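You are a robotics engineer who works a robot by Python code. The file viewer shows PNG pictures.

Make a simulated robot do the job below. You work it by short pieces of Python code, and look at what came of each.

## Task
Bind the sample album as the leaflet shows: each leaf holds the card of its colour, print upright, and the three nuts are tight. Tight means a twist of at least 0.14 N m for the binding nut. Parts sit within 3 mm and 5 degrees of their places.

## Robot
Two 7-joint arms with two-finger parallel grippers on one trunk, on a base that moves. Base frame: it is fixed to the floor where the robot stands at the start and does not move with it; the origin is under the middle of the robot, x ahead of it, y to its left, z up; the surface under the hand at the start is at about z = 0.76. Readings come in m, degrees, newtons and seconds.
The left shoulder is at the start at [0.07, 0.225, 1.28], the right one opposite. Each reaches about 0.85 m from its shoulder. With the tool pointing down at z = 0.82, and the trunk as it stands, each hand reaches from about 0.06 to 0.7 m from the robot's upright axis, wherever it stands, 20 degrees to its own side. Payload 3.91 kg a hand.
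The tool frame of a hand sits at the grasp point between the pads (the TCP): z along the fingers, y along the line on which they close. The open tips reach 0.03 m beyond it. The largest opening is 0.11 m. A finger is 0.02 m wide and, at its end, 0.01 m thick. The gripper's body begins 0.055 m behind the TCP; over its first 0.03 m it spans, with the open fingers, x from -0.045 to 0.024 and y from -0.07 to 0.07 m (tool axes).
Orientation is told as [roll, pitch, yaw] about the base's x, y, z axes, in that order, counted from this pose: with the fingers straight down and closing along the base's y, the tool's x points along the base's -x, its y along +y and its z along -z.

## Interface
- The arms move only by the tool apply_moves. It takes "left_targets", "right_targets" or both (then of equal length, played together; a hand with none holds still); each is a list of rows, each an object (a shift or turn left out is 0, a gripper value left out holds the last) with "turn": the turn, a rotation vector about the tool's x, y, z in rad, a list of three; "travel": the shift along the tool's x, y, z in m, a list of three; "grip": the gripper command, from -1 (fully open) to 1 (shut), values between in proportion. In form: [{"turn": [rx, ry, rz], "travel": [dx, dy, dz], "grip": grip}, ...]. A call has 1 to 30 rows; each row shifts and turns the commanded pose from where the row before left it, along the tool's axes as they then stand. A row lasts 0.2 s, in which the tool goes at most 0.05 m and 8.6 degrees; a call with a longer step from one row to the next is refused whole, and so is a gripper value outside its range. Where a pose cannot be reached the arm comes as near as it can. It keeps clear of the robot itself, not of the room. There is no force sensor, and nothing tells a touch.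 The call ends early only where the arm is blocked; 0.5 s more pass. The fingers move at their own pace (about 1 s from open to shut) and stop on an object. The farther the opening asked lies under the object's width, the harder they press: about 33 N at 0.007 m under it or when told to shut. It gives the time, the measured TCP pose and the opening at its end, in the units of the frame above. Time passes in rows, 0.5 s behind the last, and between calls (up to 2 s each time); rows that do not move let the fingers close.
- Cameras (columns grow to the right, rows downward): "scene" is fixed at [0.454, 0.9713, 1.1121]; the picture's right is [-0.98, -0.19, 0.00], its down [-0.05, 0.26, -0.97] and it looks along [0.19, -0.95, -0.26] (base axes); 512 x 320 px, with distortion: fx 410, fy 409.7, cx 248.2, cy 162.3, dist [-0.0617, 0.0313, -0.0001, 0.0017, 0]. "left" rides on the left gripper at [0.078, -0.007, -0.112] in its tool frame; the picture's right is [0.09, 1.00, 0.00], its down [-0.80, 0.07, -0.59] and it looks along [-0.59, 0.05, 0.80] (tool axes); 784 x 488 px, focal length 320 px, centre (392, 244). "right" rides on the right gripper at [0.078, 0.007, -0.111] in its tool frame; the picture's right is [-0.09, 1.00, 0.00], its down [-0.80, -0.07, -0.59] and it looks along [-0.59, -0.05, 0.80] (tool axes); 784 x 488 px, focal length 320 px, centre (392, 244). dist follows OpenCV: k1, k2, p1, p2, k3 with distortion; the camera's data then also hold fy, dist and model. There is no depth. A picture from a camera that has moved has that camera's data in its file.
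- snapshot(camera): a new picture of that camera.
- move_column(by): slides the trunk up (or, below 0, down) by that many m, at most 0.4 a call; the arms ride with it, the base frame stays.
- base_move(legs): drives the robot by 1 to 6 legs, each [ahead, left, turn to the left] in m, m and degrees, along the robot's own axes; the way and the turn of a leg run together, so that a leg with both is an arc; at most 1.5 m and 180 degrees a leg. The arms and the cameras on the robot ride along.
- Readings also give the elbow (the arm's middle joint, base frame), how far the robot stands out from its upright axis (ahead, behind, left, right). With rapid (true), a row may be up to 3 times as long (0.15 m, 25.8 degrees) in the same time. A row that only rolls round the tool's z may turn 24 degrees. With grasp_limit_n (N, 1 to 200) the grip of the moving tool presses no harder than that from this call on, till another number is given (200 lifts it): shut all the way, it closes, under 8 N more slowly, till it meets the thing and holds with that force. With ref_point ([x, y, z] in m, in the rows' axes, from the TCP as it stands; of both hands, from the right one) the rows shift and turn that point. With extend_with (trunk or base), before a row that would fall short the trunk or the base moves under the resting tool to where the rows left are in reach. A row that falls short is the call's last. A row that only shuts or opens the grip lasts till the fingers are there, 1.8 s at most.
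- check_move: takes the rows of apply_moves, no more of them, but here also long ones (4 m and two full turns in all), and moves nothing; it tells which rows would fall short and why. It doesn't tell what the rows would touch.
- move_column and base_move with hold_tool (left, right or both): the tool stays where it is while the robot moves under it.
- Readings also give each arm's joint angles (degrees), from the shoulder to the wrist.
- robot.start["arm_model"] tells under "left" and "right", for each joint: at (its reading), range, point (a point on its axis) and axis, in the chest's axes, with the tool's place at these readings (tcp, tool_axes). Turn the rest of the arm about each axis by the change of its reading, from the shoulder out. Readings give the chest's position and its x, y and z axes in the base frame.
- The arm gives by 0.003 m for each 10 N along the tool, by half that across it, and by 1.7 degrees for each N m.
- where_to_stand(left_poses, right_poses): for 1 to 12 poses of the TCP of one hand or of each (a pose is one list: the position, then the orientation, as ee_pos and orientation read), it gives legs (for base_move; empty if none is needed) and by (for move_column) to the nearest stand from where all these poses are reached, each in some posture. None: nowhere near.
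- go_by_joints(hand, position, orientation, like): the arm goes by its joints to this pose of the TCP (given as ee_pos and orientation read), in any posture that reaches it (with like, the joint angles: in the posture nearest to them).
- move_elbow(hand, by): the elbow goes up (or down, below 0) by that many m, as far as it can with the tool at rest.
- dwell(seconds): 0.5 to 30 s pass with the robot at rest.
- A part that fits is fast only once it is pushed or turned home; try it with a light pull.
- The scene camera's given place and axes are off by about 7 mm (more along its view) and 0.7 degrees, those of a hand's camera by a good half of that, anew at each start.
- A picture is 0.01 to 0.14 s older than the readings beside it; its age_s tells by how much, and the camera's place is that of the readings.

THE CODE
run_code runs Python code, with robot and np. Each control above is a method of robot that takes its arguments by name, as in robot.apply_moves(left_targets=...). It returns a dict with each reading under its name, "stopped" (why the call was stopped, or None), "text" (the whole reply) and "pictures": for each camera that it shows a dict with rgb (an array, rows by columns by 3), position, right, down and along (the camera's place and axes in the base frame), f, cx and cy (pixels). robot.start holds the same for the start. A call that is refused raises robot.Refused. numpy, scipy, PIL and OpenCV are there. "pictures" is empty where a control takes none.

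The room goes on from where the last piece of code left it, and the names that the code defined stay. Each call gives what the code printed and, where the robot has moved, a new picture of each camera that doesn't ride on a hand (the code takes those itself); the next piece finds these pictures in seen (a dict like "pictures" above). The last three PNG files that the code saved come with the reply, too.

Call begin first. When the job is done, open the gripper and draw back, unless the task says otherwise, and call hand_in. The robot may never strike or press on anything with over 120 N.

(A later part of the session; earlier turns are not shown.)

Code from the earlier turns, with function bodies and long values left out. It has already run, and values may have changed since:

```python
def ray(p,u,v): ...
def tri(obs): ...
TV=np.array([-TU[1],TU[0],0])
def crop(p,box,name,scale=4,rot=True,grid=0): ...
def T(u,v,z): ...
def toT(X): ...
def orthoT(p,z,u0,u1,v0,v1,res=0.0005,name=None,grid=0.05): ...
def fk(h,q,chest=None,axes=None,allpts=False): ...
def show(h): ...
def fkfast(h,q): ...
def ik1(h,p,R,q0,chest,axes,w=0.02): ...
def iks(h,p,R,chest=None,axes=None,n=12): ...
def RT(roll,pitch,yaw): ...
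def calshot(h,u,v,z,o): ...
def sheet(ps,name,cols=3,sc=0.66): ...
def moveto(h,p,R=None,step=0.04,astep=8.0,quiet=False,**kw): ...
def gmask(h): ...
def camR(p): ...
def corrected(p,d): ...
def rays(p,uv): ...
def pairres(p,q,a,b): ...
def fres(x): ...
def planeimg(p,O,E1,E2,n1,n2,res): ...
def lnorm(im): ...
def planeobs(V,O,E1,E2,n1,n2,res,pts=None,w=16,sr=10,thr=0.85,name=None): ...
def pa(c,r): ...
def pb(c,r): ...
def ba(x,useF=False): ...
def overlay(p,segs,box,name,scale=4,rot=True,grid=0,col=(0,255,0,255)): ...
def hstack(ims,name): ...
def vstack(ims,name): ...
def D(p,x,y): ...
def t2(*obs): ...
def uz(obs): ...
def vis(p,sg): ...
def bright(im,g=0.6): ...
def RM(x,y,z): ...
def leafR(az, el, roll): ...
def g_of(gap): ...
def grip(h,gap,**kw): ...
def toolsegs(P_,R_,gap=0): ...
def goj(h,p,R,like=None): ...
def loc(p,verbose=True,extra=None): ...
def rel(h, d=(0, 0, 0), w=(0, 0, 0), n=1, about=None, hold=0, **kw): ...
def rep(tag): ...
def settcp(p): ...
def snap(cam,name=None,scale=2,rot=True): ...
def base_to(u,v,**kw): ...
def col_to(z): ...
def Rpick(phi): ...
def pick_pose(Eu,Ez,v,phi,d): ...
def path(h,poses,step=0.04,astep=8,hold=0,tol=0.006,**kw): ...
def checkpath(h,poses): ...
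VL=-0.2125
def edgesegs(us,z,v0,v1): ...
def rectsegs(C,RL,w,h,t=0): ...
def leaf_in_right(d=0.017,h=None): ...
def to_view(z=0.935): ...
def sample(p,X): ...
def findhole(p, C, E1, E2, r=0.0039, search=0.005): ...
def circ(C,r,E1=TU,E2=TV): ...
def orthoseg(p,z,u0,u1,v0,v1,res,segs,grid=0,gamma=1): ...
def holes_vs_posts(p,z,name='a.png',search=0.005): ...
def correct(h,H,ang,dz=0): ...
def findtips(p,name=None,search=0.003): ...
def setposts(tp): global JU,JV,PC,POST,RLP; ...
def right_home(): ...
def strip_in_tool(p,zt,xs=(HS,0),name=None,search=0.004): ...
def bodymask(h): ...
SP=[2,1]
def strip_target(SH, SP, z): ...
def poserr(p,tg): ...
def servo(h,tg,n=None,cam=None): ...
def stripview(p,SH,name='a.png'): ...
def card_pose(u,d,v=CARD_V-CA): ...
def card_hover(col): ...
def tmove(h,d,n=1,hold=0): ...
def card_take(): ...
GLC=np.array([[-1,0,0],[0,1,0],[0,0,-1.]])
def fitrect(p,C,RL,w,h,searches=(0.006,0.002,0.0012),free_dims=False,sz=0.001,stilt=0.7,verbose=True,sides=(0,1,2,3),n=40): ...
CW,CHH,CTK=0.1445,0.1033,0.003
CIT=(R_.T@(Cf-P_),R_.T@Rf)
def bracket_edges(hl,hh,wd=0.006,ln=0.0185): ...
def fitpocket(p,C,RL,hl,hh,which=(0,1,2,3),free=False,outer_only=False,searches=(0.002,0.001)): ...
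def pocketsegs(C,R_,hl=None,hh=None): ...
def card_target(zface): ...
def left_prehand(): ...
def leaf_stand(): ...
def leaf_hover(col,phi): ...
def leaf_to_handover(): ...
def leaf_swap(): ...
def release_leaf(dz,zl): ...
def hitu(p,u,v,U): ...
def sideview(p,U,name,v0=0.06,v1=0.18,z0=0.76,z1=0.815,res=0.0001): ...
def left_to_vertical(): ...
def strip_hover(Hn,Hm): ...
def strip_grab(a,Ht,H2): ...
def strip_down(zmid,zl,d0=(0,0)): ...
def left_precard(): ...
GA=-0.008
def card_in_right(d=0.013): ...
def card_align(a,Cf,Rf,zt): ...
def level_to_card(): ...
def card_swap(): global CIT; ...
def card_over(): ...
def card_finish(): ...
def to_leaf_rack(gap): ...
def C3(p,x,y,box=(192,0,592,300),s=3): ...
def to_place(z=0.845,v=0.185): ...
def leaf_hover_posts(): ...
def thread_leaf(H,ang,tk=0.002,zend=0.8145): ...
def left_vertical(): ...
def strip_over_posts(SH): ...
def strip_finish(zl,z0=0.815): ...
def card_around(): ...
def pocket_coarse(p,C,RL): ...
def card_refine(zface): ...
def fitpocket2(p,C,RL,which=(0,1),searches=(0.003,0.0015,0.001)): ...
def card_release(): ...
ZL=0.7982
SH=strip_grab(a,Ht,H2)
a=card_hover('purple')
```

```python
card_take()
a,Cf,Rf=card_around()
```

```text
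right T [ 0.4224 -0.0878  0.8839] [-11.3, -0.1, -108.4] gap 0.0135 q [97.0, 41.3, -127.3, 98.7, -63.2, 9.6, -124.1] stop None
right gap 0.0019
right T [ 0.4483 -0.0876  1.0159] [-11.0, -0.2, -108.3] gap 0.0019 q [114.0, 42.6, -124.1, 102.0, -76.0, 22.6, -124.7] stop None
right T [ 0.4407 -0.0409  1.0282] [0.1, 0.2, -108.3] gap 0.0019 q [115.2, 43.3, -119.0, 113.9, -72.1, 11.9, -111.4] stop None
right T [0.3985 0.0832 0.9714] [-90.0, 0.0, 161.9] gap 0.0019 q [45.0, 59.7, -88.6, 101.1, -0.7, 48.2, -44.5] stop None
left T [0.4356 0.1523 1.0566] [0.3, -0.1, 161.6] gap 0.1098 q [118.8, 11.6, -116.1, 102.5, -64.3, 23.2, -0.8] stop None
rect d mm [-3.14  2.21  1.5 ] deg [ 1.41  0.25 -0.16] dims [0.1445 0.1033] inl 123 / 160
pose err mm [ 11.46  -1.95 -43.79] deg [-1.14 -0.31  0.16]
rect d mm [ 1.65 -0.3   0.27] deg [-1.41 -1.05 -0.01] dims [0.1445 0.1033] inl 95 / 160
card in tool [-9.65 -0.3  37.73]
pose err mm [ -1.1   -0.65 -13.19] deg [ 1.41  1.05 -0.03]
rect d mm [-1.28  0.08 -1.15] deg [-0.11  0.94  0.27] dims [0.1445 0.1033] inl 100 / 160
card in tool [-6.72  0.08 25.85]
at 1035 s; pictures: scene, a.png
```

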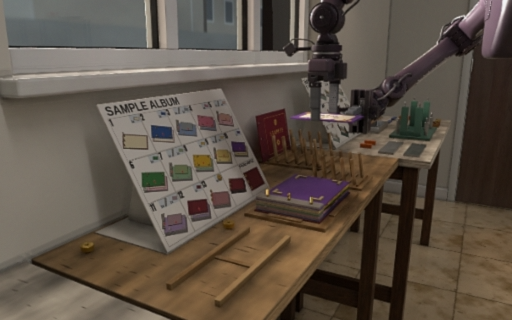

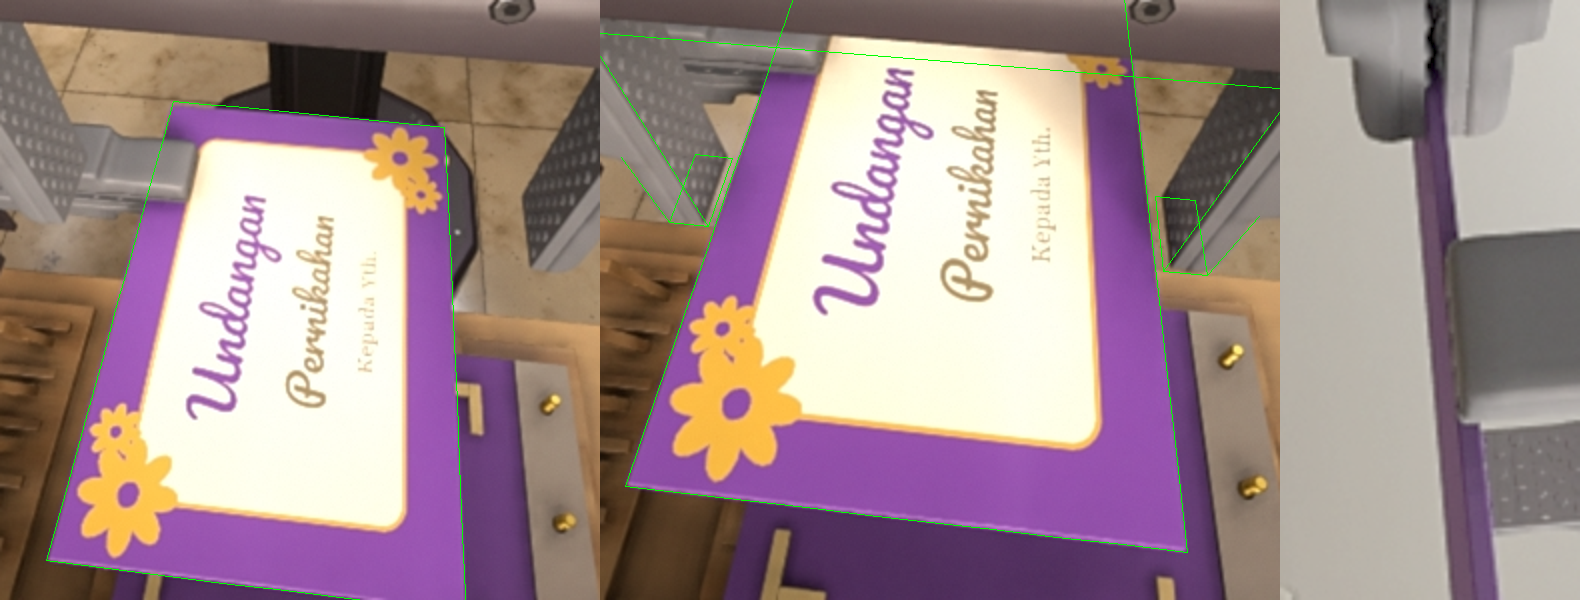

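```python
level_to_card()
a=snap('left'); P_,R_=a['tcp']
Cf,Rf,_,_=fitrect(a,P_+R_[:,2]*0.025+R_[:,0]*GA,R_@GLC.T,CW,CHH,searches=(0.003,0.0015,0.001),sz=0.0015,stilt=0.3); print('card in tool',np.round(R_.T@(Cf-P_)*1000,2))
b=snap('right')
hstack([overlay(a,rectsegs(Cf,Rf,CW,CHH)+toolsegs(*a['tcp'],0.11),(222,0,562,300),None,2),bright(crop(b,(342,30,442,230),None,3))],'a.png'); show('left'); show('right')
```

```text
tilt [-0.1 -0.7 -0. ]
rect d mm [-0.52 -0.14 -1.21] deg [0.   0.24 0.28] dims [0.1445 0.1033] inl 100 / 160
card in tool [-7.48 -0.14 26.21]
left T [0.4463 0.1492 0.9999] [0.0, 0.0, 161.7] gap 0.1098 q [112.7, 8.2, -120.7, 98.0, -60.0, 18.4, -2.0] stop None
right T [0.3986 0.0827 0.9715] [-90.1, 0.0, 162.0] gap 0.0019 q [45.1, 59.8, -88.6, 101.3, -0.8, 48.1, -44.5] stop None
at 1037 s; pictures: scene, a.png
```

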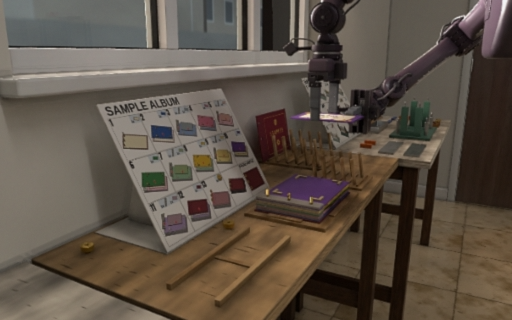

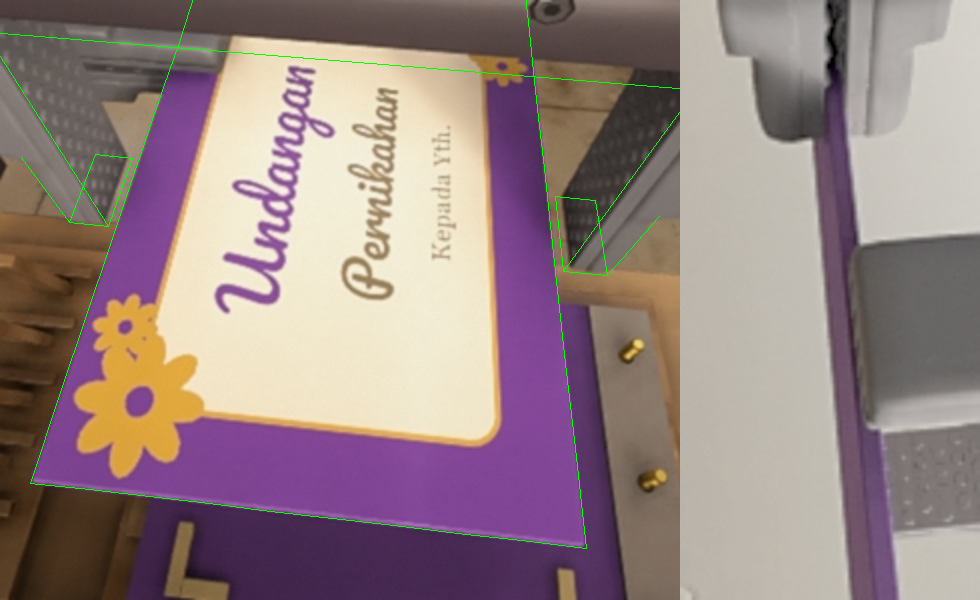

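```python
rel('left',T(0,0,-0.0009),n=2,hold=2)
card_swap().save('a.png')
d,w=card_over()
```

```text
left gap 0.1034
right gap 0.0198
rect d mm [-1.13 -0.05 -0.39] deg [-0.14  0.47  0.3 ] dims [0.1445 0.1033] inl 98 / 160
card in tool [-6.87 -0.05 25.19] 0.1034
right T [ 0.397  -0.0796  1.0519] [-89.7, -0.1, 161.6] gap 0.0198 q [49.3, 83.9, -84.4, 104.7, -1.4, 68.4, -36.5] stop None
left T [0.4744 0.1758 0.9226] [0.0, -0.3, -108.5] gap 0.1034 q [95.1, 13.1, -114.8, 87.6, -66.2, 5.9, 73.9] stop None
left T [0.4746 0.174  0.8689] [0.5, -0.4, -108.6] gap 0.1034 q [87.6, 10.8, -117.7, 81.6, -61.1, 1.1, 71.0] stop None
loc n 23 res 0.053 d [-0.02 -1.79 -0.52] [-0.04  0.02 -0.02]
pose err mm [ -1.36   2.28 -33.63] deg [-0.1   0.4  -0.04]
pocket d [ 0.33 -0.31  0.46] 0.07 inl 37 / 42
pose err mm [-0.55 -0.3   1.83] deg [ 0.08 -0.05  0.  ]
pocket vs PK [-0.81  2.17  1.46]
at 1050 s; pictures: scene, a.png, b.png
```

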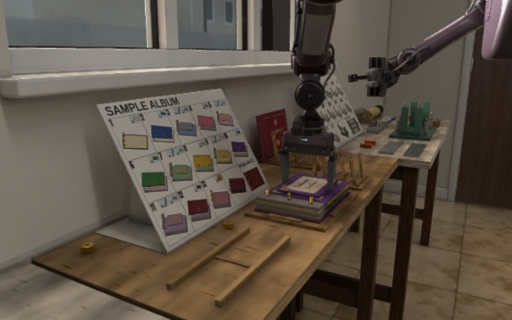

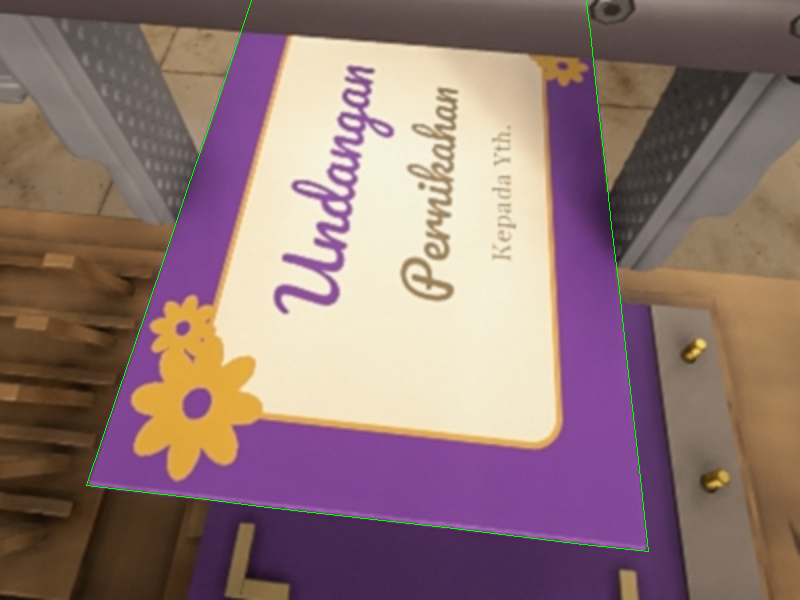

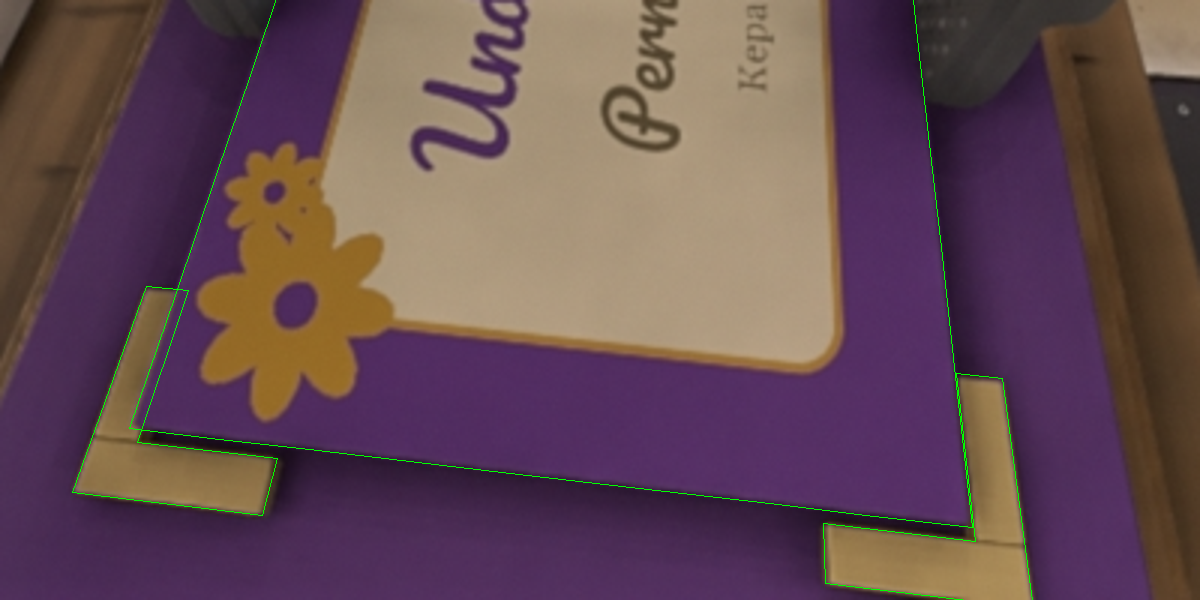

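```python
zf=ZL+0.0003+(0.030-CIT[0][2])
d,w,im=card_refine(zf); assert np.linalg.norm(d[:2])<0.003 and -0.009<d[2]<-0.003
rel('left',d+T(0,0.0003,0.0005),(0,0,0),n=3,hold=3)
d,w,im=card_refine(zf); im.save('b.png'); show('left')
```

```text
pocket d [ 0.33 -0.3   0.47] 0.08 inl 37 / 42
pose err mm [-0.54 -0.3  -4.55] deg [ 0.08 -0.05  0.01]
pocket vs PK [-0.8   2.17  1.47]
pocket d [0.39 0.08 1.05] 0.0 inl 34 / 42
pose err mm [ 0.16  0.03 -1.16] deg [ 0.32 -0.14 -0.13]
pocket vs PK [-0.92  2.61  2.05]
left T [0.4722 0.1774 0.8319] [0.0, -0.8, -108.4] gap 0.1034 q [84.1, 10.2, -119.0, 78.3, -58.6, 0.3, 68.9] stop None
at 1051 s; pictures: scene, b.png
```

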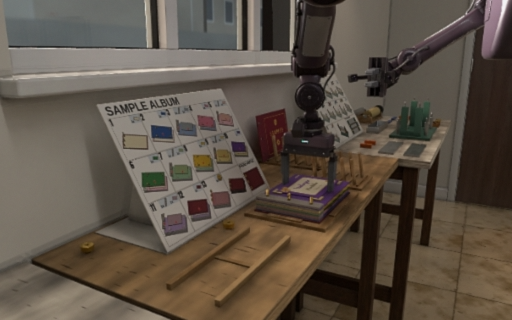

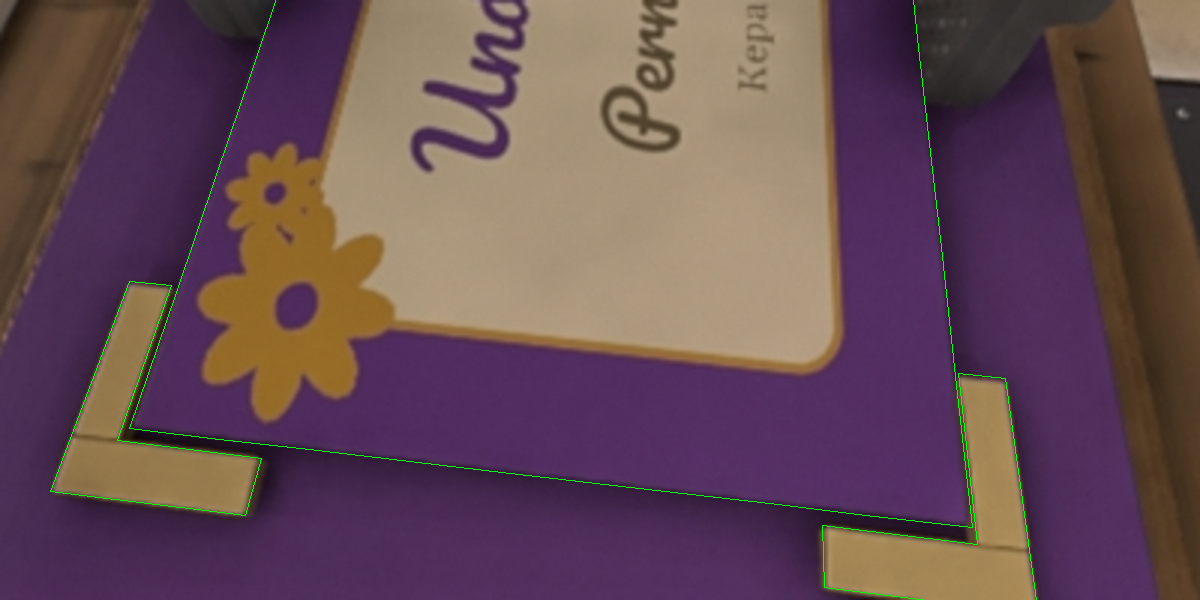

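```python
rel('left',T(0.0001,0.0006,-0.0003),(0,0,0),n=2,hold=3)
d,w,im=card_refine(zf); im.save('b.png'); show('left')
```

```text
pocket d [ 0.35 -0.2   1.51] 0.02 inl 38 / 42
pose err mm [ 0.32 -0.71 -0.23] deg [ 0.05 -0.04 -0.03]
pocket vs PK [0.31 2.65 2.51]
left T [0.4723 0.1784 0.8312] [0.0, -0.6, -108.6] gap 0.1034 q [84.1, 10.0, -119.1, 78.2, -58.6, 0.1, 68.9] stop None
at 1052 s; pictures: scene, b.png
```

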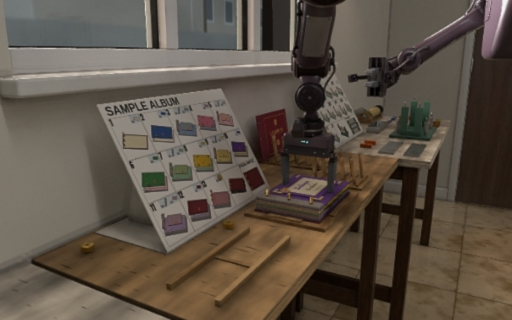

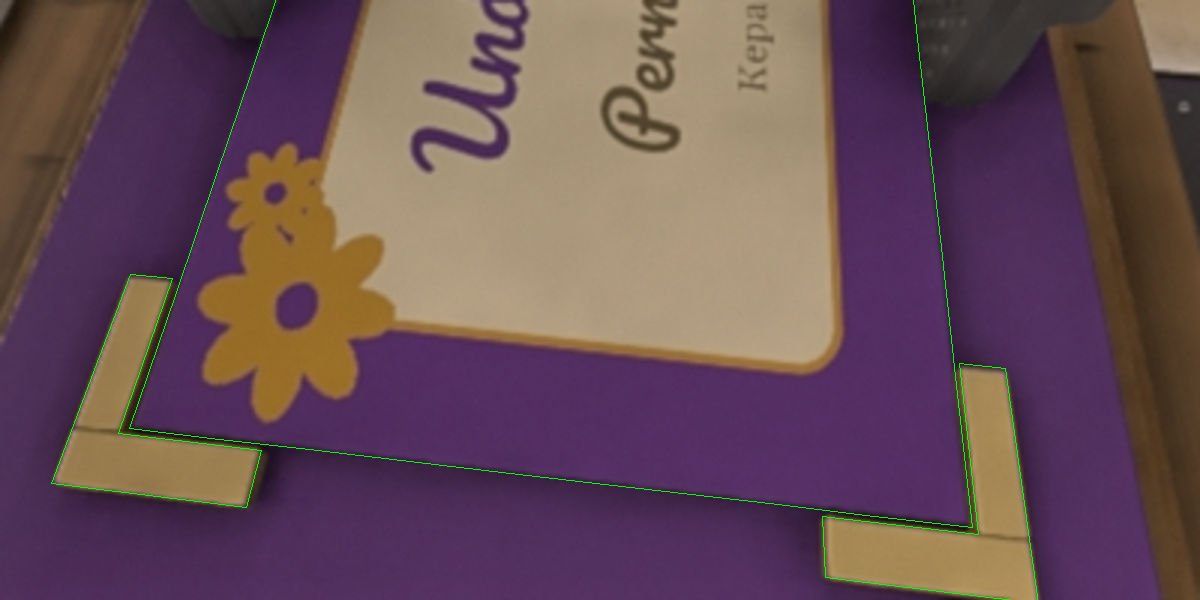

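```python
a=card_release()
```

```text
left gap 0.1099
loc n 61 res 0.072 d [-0.12 -0.73 -0.21] [ 0.01 -0.05 -0.04]
pocket [0.4725 0.1689 0.8016] yaw -0.01 half 0.0734 0.0532 inl 36
at 1056 s; pictures: scene, a.png, b.png
```

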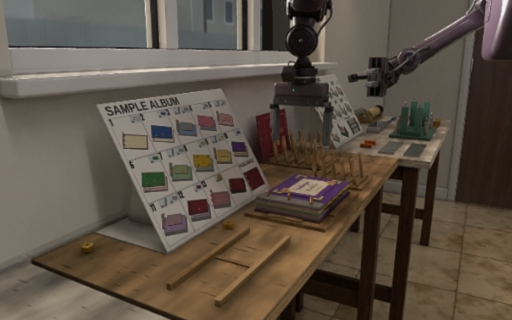

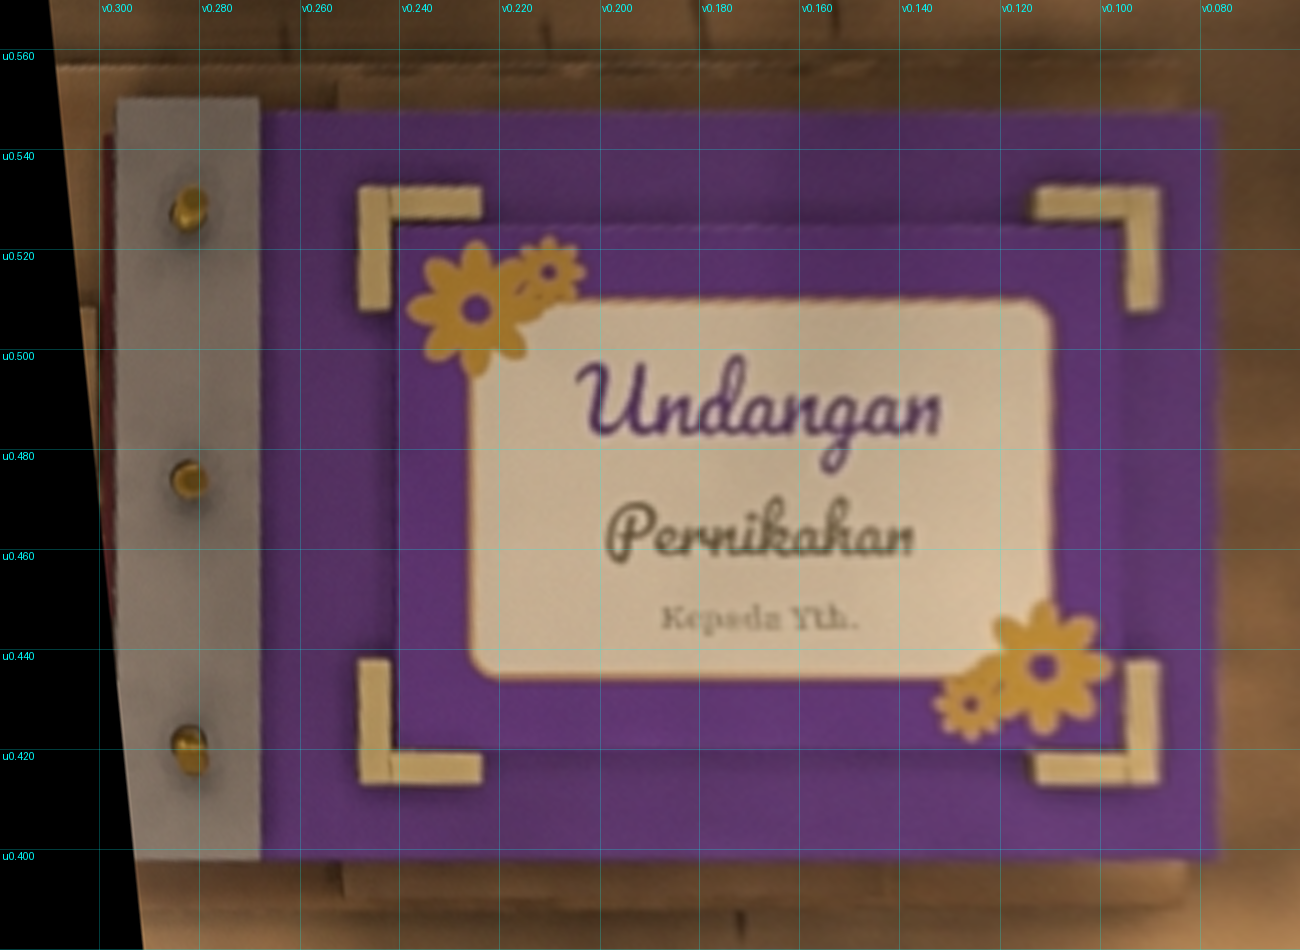

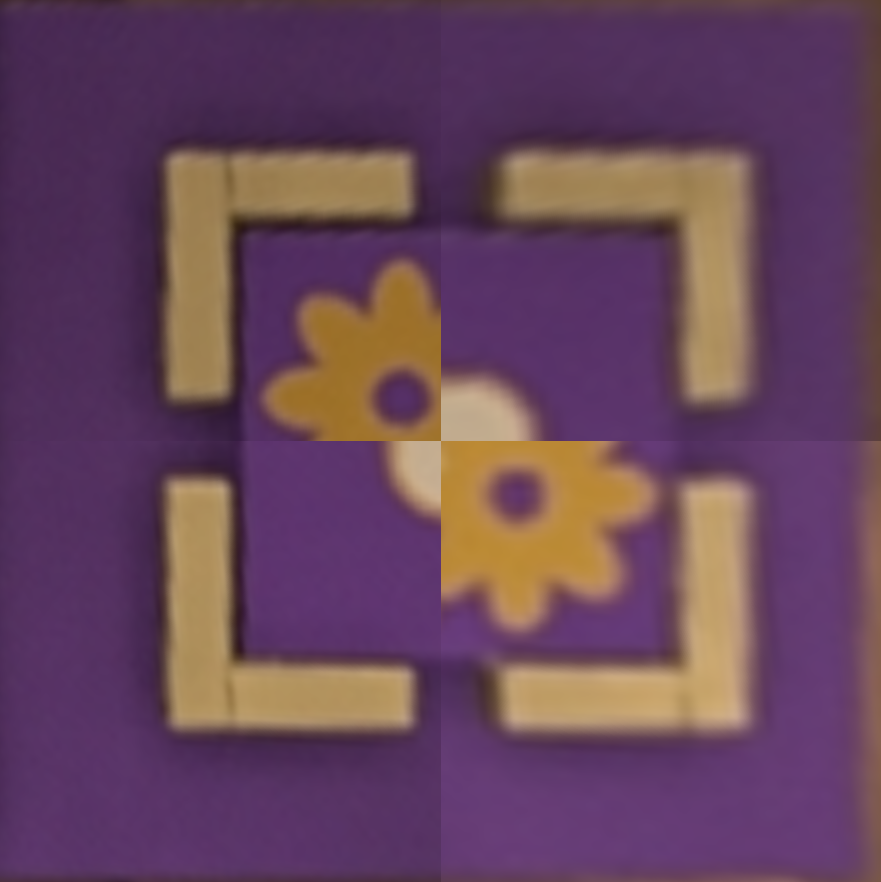

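```python
to_leaf_rack(0.03)
path('right',[pick_pose(0.60,0.99,VL,20,0),pick_pose(0.70,0.975,VL,45,0)],hold=3)
c1=snap('right','a.png')
overlay(c1,edgesegs([0.7657],0.921,-0.326,-0.10)+edgesegs([0.739],0.768,-0.326,-0.10)+edgesegs([0.747],1.05,-0.4,0.3)+edgesegs([0.747],1.083,-0.4,0.3)+edgesegs([0.725],0.853,-0.326,-0.10),(0,0,784,488),'b.png',2)
```

```text
left T [0.4312 0.2725 1.0809] [-114.1, -89.8, 5.4] gap 0.0433 q [73.2, 72.1, -105.5, 107.1, 7.7, 56.3, 64.7] stop None
right T [ 0.4409 -0.0912  1.0713] [0.2, 0.2, 71.4] gap 0.0295 q [124.7, 50.3, -123.1, 114.5, -76.4, 17.2, 60.8] stop None
base [ 0.078 -0.033] -17.7 None
right T [ 0.6769 -0.2082  0.9969] [-45.1, 0.0, 71.8] gap 0.0295 q [103.1, 43.5, -124.3, 107.3, -38.3, -37.2, 53.9] stop None
at 1068 s; pictures: scene, a.png, b.png
```

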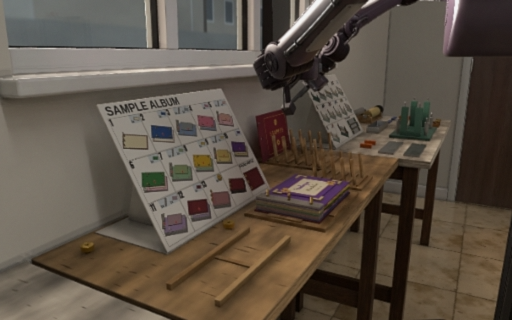

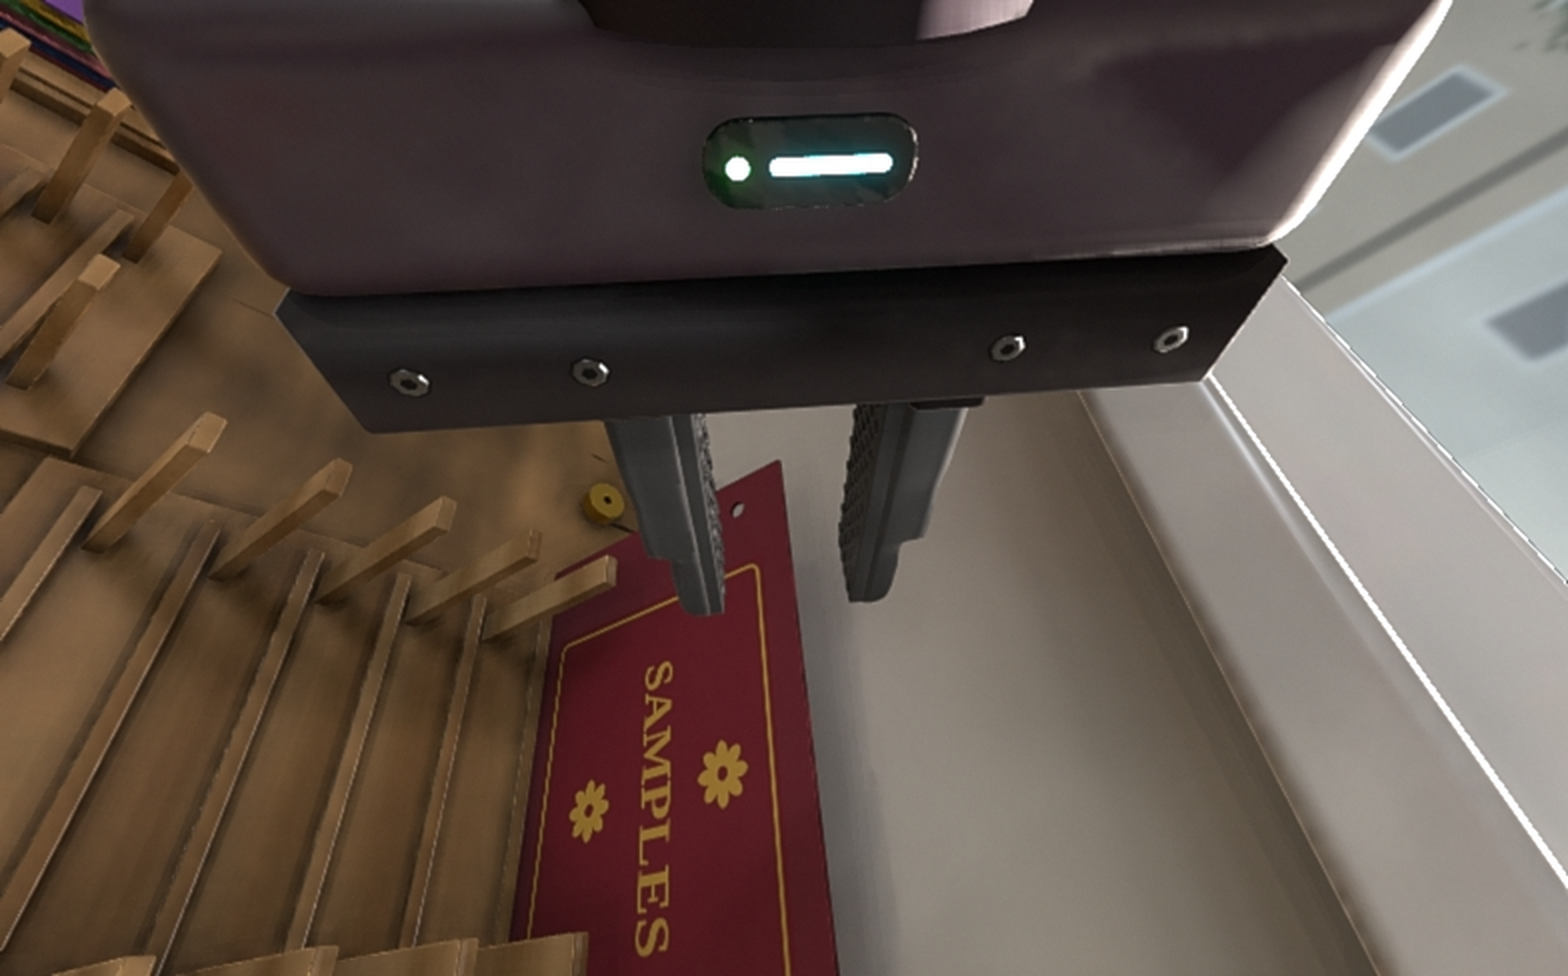

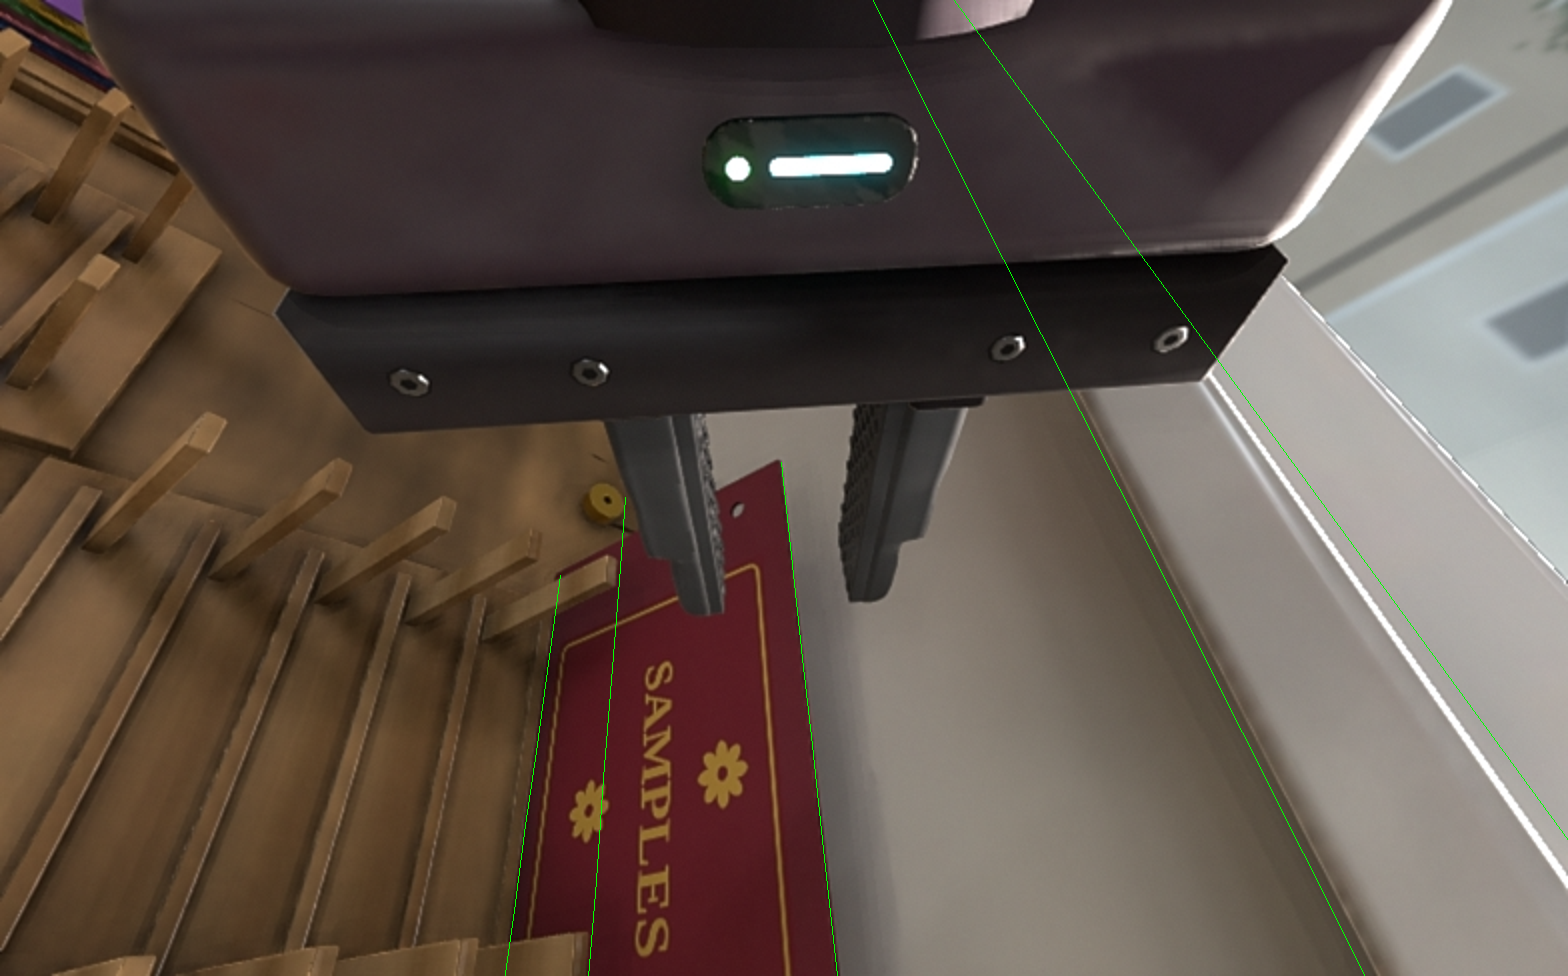

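```python
def cpose(Eu,Ez,phi,d,ne):
    s_,c_=np.sin(np.radians(phi)),np.cos(np.radians(phi)); return pick_pose(Eu-ne*c_,Ez-ne*s_,VL,phi,d)
seq=[cpose(0.7657,0.921,45,-0.012,0.008),cpose(0.7657,0.921,45,0.009,0.008),cpose(0.745,0.9225,36,0.015,0.0125),cpose(0.725,0.922,26,0.018,0.0125),cpose(0.716,0.921,20,0.018,0.008),cpose(0.70,0.96,24,0.018,0),cpose(0.675,1.02,22,0.018,0),cpose(0.64,1.09,0,0.018,0)]
checkpath('right',seq)
path('right',[cpose(0.7657,0.921,45,-0.035,0.008),seq[0]],step=0.015,hold=3)
c2=snap('right')
overlay(c2,edgesegs([0.7657],0.921,-0.326,-0.10)+toolsegs(*c2['tcp'],0.03),(192,0,592,300),'a.png',3)
snap('right','b.png',1)
```

```text
every row is in reach
right T [ 0.7301 -0.2128  0.9463] [-45.1, 0.0, 71.8] gap 0.0295 q [94.3, 37.9, -123.2, 91.7, -29.3, -32.9, 45.7] stop None
at 1070 s; pictures: scene, a.png, b.png
```

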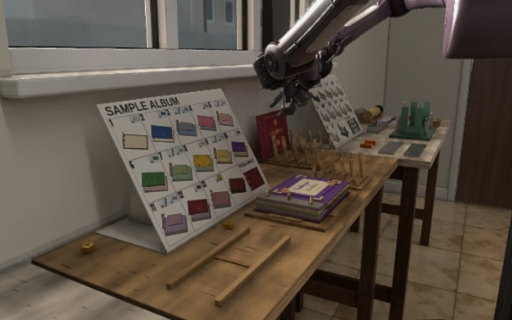

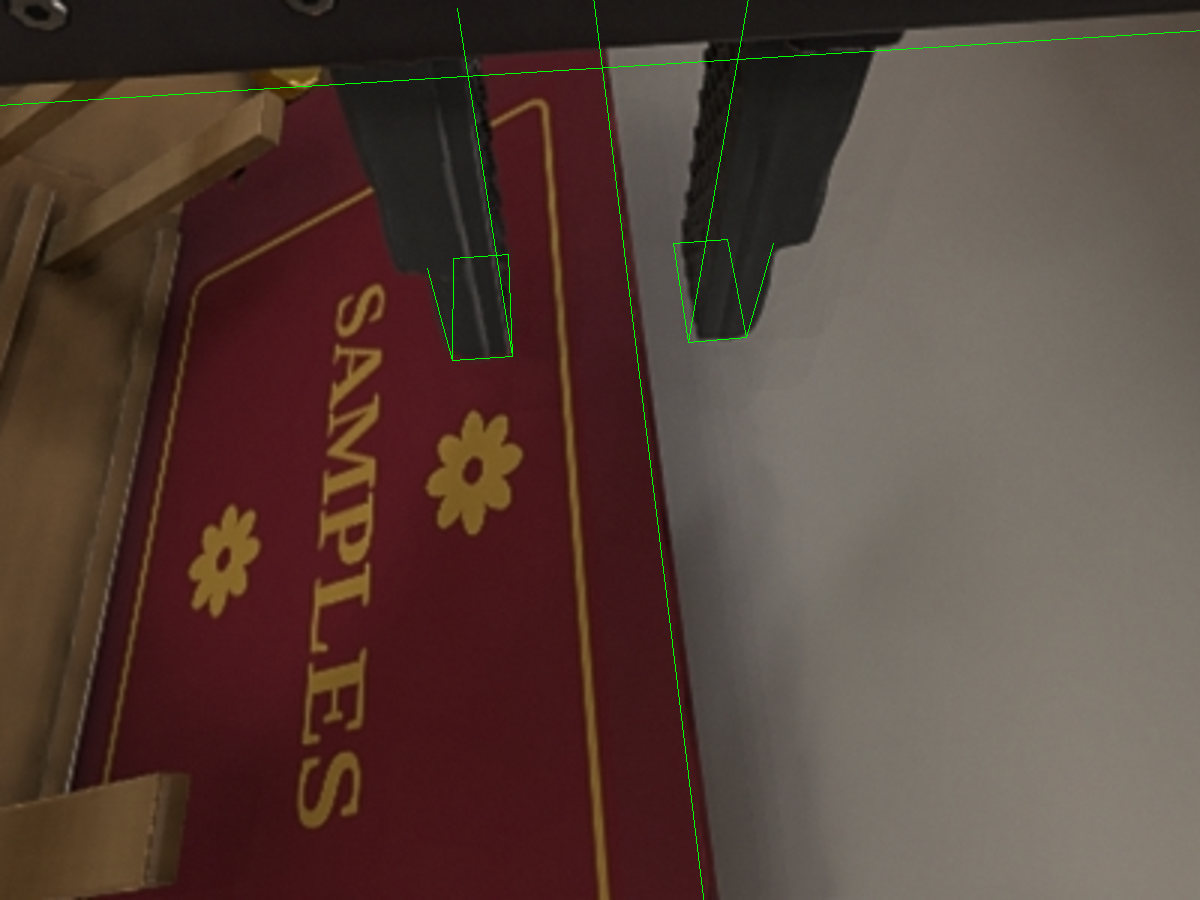

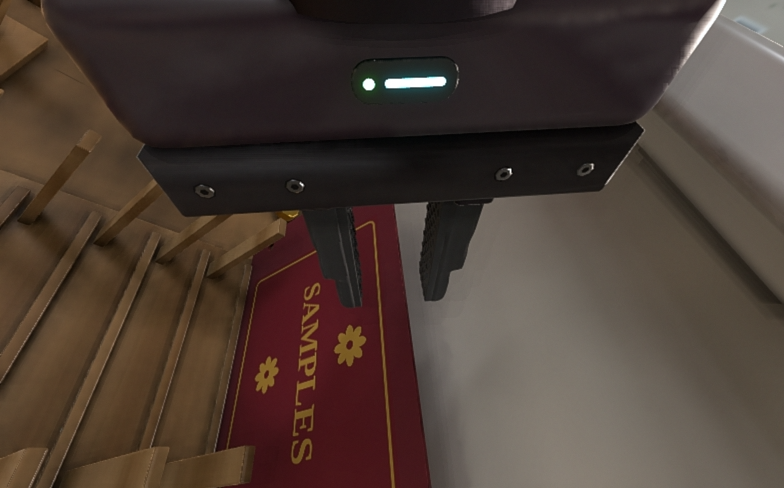

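```python
path('right',[cpose(0.7665,0.9218,45,0.009,0.008)],step=0.006,hold=2)
i1=crop(snap('right'),(192,0,592,300),None,2)
path('right',[cpose(0.757,0.9228,41,0.013,0.0125),cpose(0.745,0.9235,36,0.016,0.0125)],step=0.004,astep=2,hold=2)
i2=crop(snap('right'),(192,0,592,300),None,2)
hstack([i1,i2],'a.png')
```

```text
right T [ 0.7465 -0.2122  0.9298] [-45.1, 0.0, 71.8] gap 0.0295 q [91.7, 35.2, -123.2, 86.2, -27.1, -31.1, 44.2] stop None
right T [ 0.7267 -0.2136  0.9274] [-35.7, 0.0, 71.4] gap 0.0295 q [92.5, 34.9, -119.7, 85.6, -38.8, -23.8, 47.9] stop None
at 1073 s; pictures: scene, a.png
```

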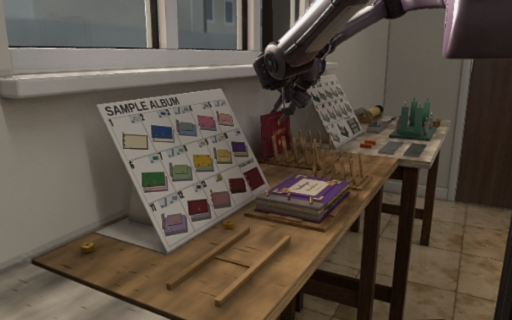

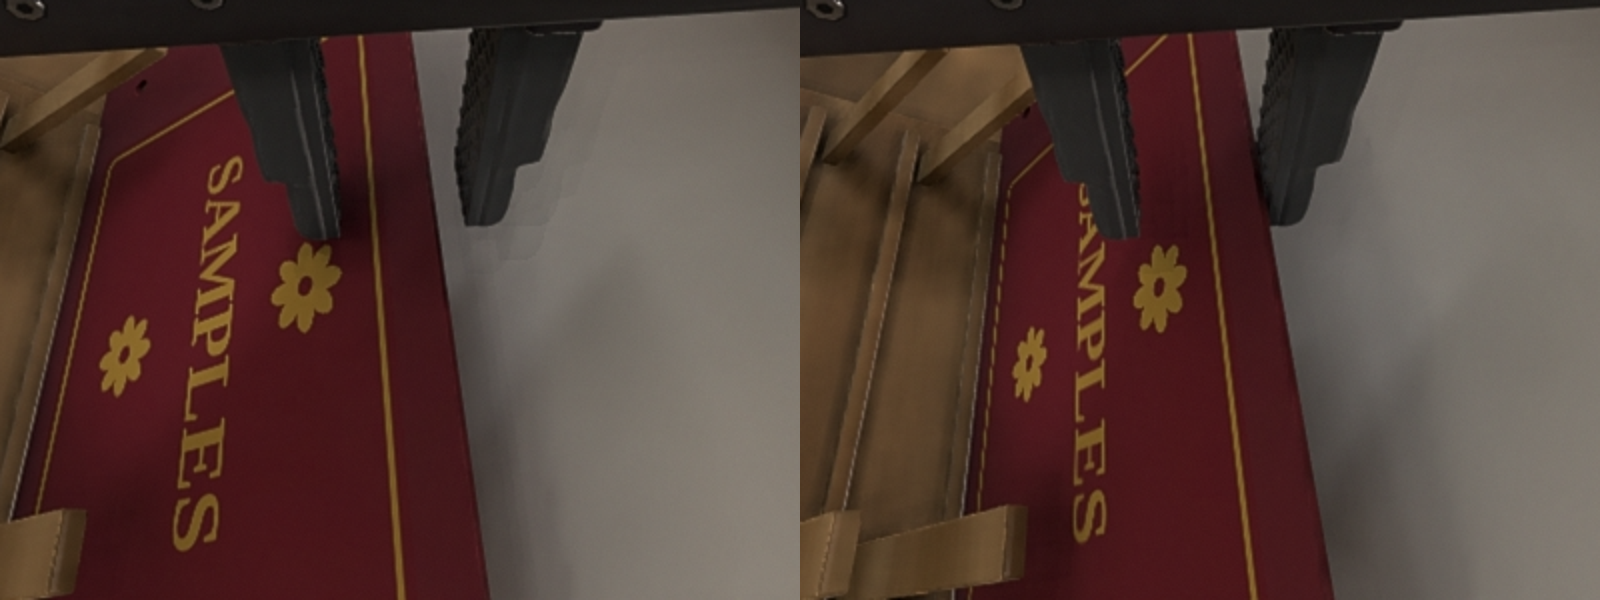

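```python
path('right',[cpose(0.735,0.9237,31,0.018,0.0125),cpose(0.725,0.923,25,0.018,0.008),cpose(0.715,0.922,20,0.018,0.002)],step=0.004,astep=2,hold=3)
c3=snap('right','b.png',1)
overlay(c3,edgesegs([0.715],0.922,-0.326,-0.10)+edgesegs([0.739],0.768,-0.326,-0.10)+toolsegs(*c3['tcp'],0.03),(192,0,592,300),'a.png',3)
```

```text
right T [ 0.7088 -0.2107  0.9322] [-20.1, 0.1, 71.8] gap 0.0304 q [95.6, 30.3, -118.0, 78.8, -53.3, -6.2, 50.1] stop None
at 1076 s; pictures: scene, b.png, a.png
```

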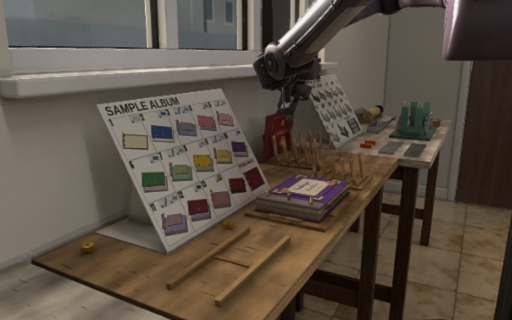

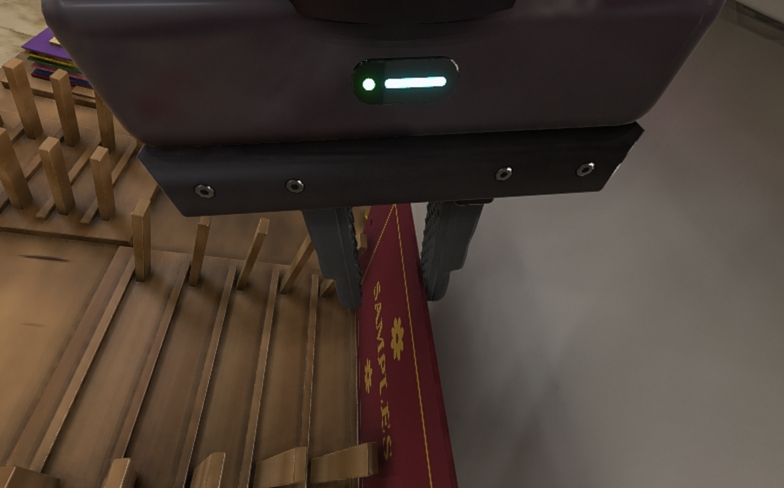

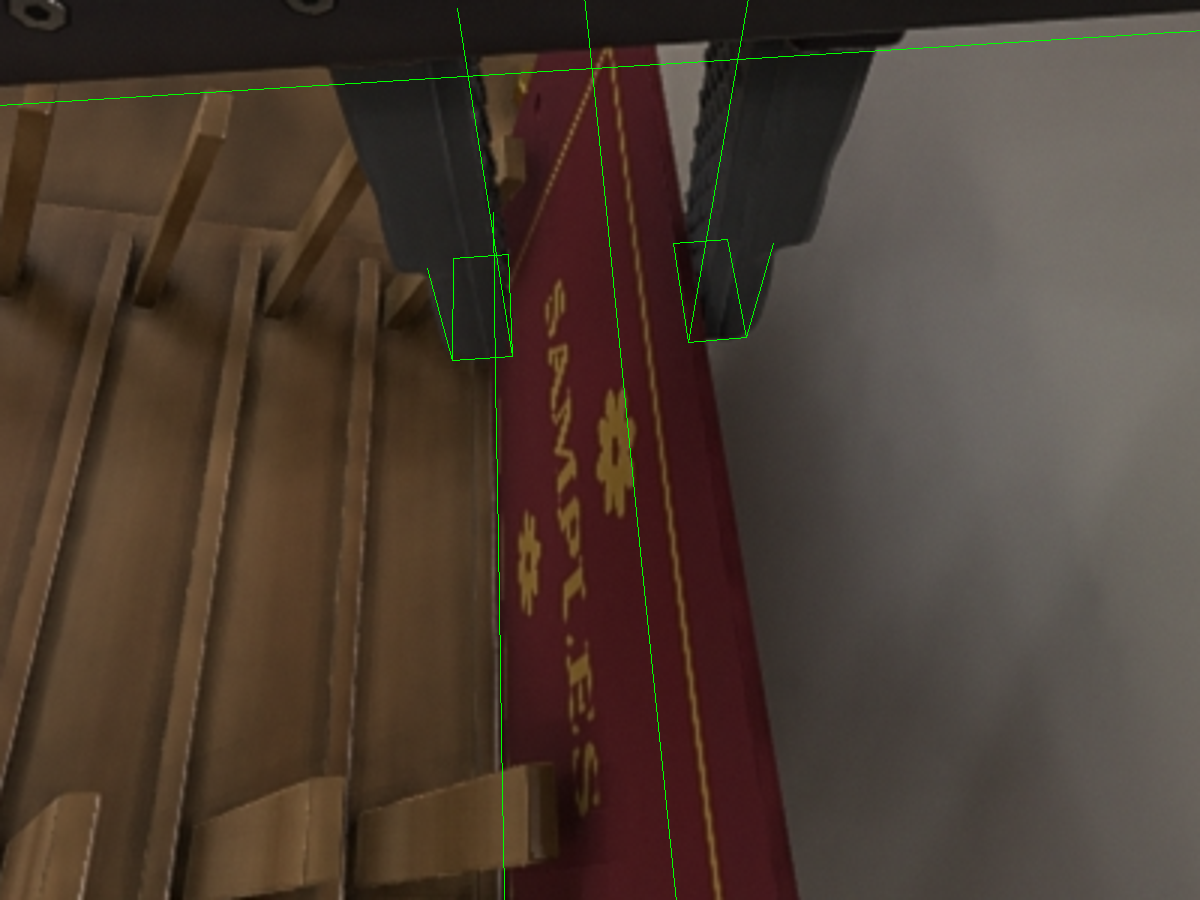

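```python
def px3(x,y): return 192+(1200-x)/3-0.5,(900-y)/3-0.5
def hitplane(p,uv,P0,n):
    d=ray(p,*uv); return p['position']+d*((P0-p['position'])@n)/(d@n)
nC=T(np.cos(np.radians(10)),0,-np.sin(np.radians(10))); P0=T(0.765,0,0.9218)
for q2,q3 in [((473,470),(617,452)),((224,557),(530,565)),((541,100),(607,48))]:
    X=hitplane(c2,px3(*q2),P0,nC); Y=hitplane(c3,px3(*q3),X,TV); print(np.round(toT(X),4),np.round(toT(Y),4))
# near peg top corners from c2 and c3
for q2,q3 in [((160,772),(528,765)),((188,775),(556,765)),((148,885),(528,866)),((180,878),(556,858))]:
    X,e=tri([(c2,*px3(*q2)),(c3,*px3(*q3))]); print('peg',np.round(toT(X),4),np.round(e,1).tolist())
for q2,q3 in [((265,92),(505,138)),((283,103),(525,138)),((277,147),(525,180))]:
    X,e=tri([(c2,*px3(*q2)),(c3,*px3(*q3))]); print('peg2',np.round(toT(X),4),np.round(e,1).tolist())
bright(crop(c3,(330,0,480,120),None,8),0.6).save('a.png')
```

```text
[ 0.7582 -0.2299  0.8831] [ 0.7299 -0.2299  0.8818]
[ 0.7455 -0.2297  0.8114] [ 0.7362 -0.2297  0.8059]
[ 0.762  -0.1481  0.9045] [ 0.7273 -0.1481  0.9035]
peg [ 0.7198 -0.2757  0.8528] [[0.0, -0.2], [0.0, 0.2]]
peg [ 0.7262 -0.2756  0.8493] [[0.0, -0.1], [0.0, 0.1]]
peg [ 0.7166 -0.2901  0.8617] [[0.0, -0.1], [0.0, 0.1]]
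peg [ 0.7217 -0.2895  0.8606] [[-0.0, 0.1], [-0.0, -0.1]]
peg2 [ 0.7175 -0.1383  0.8565] [[-0.1, -0.5], [0.2, 0.4]]
peg2 [ 0.725  -0.133   0.8507] [[0.0, 0.3], [-0.1, -0.2]]
peg2 [ 0.7235 -0.1497  0.854 ] [[0.0, 0.5], [-0.1, -0.4]]
at 1076 s; pictures: a.png
```

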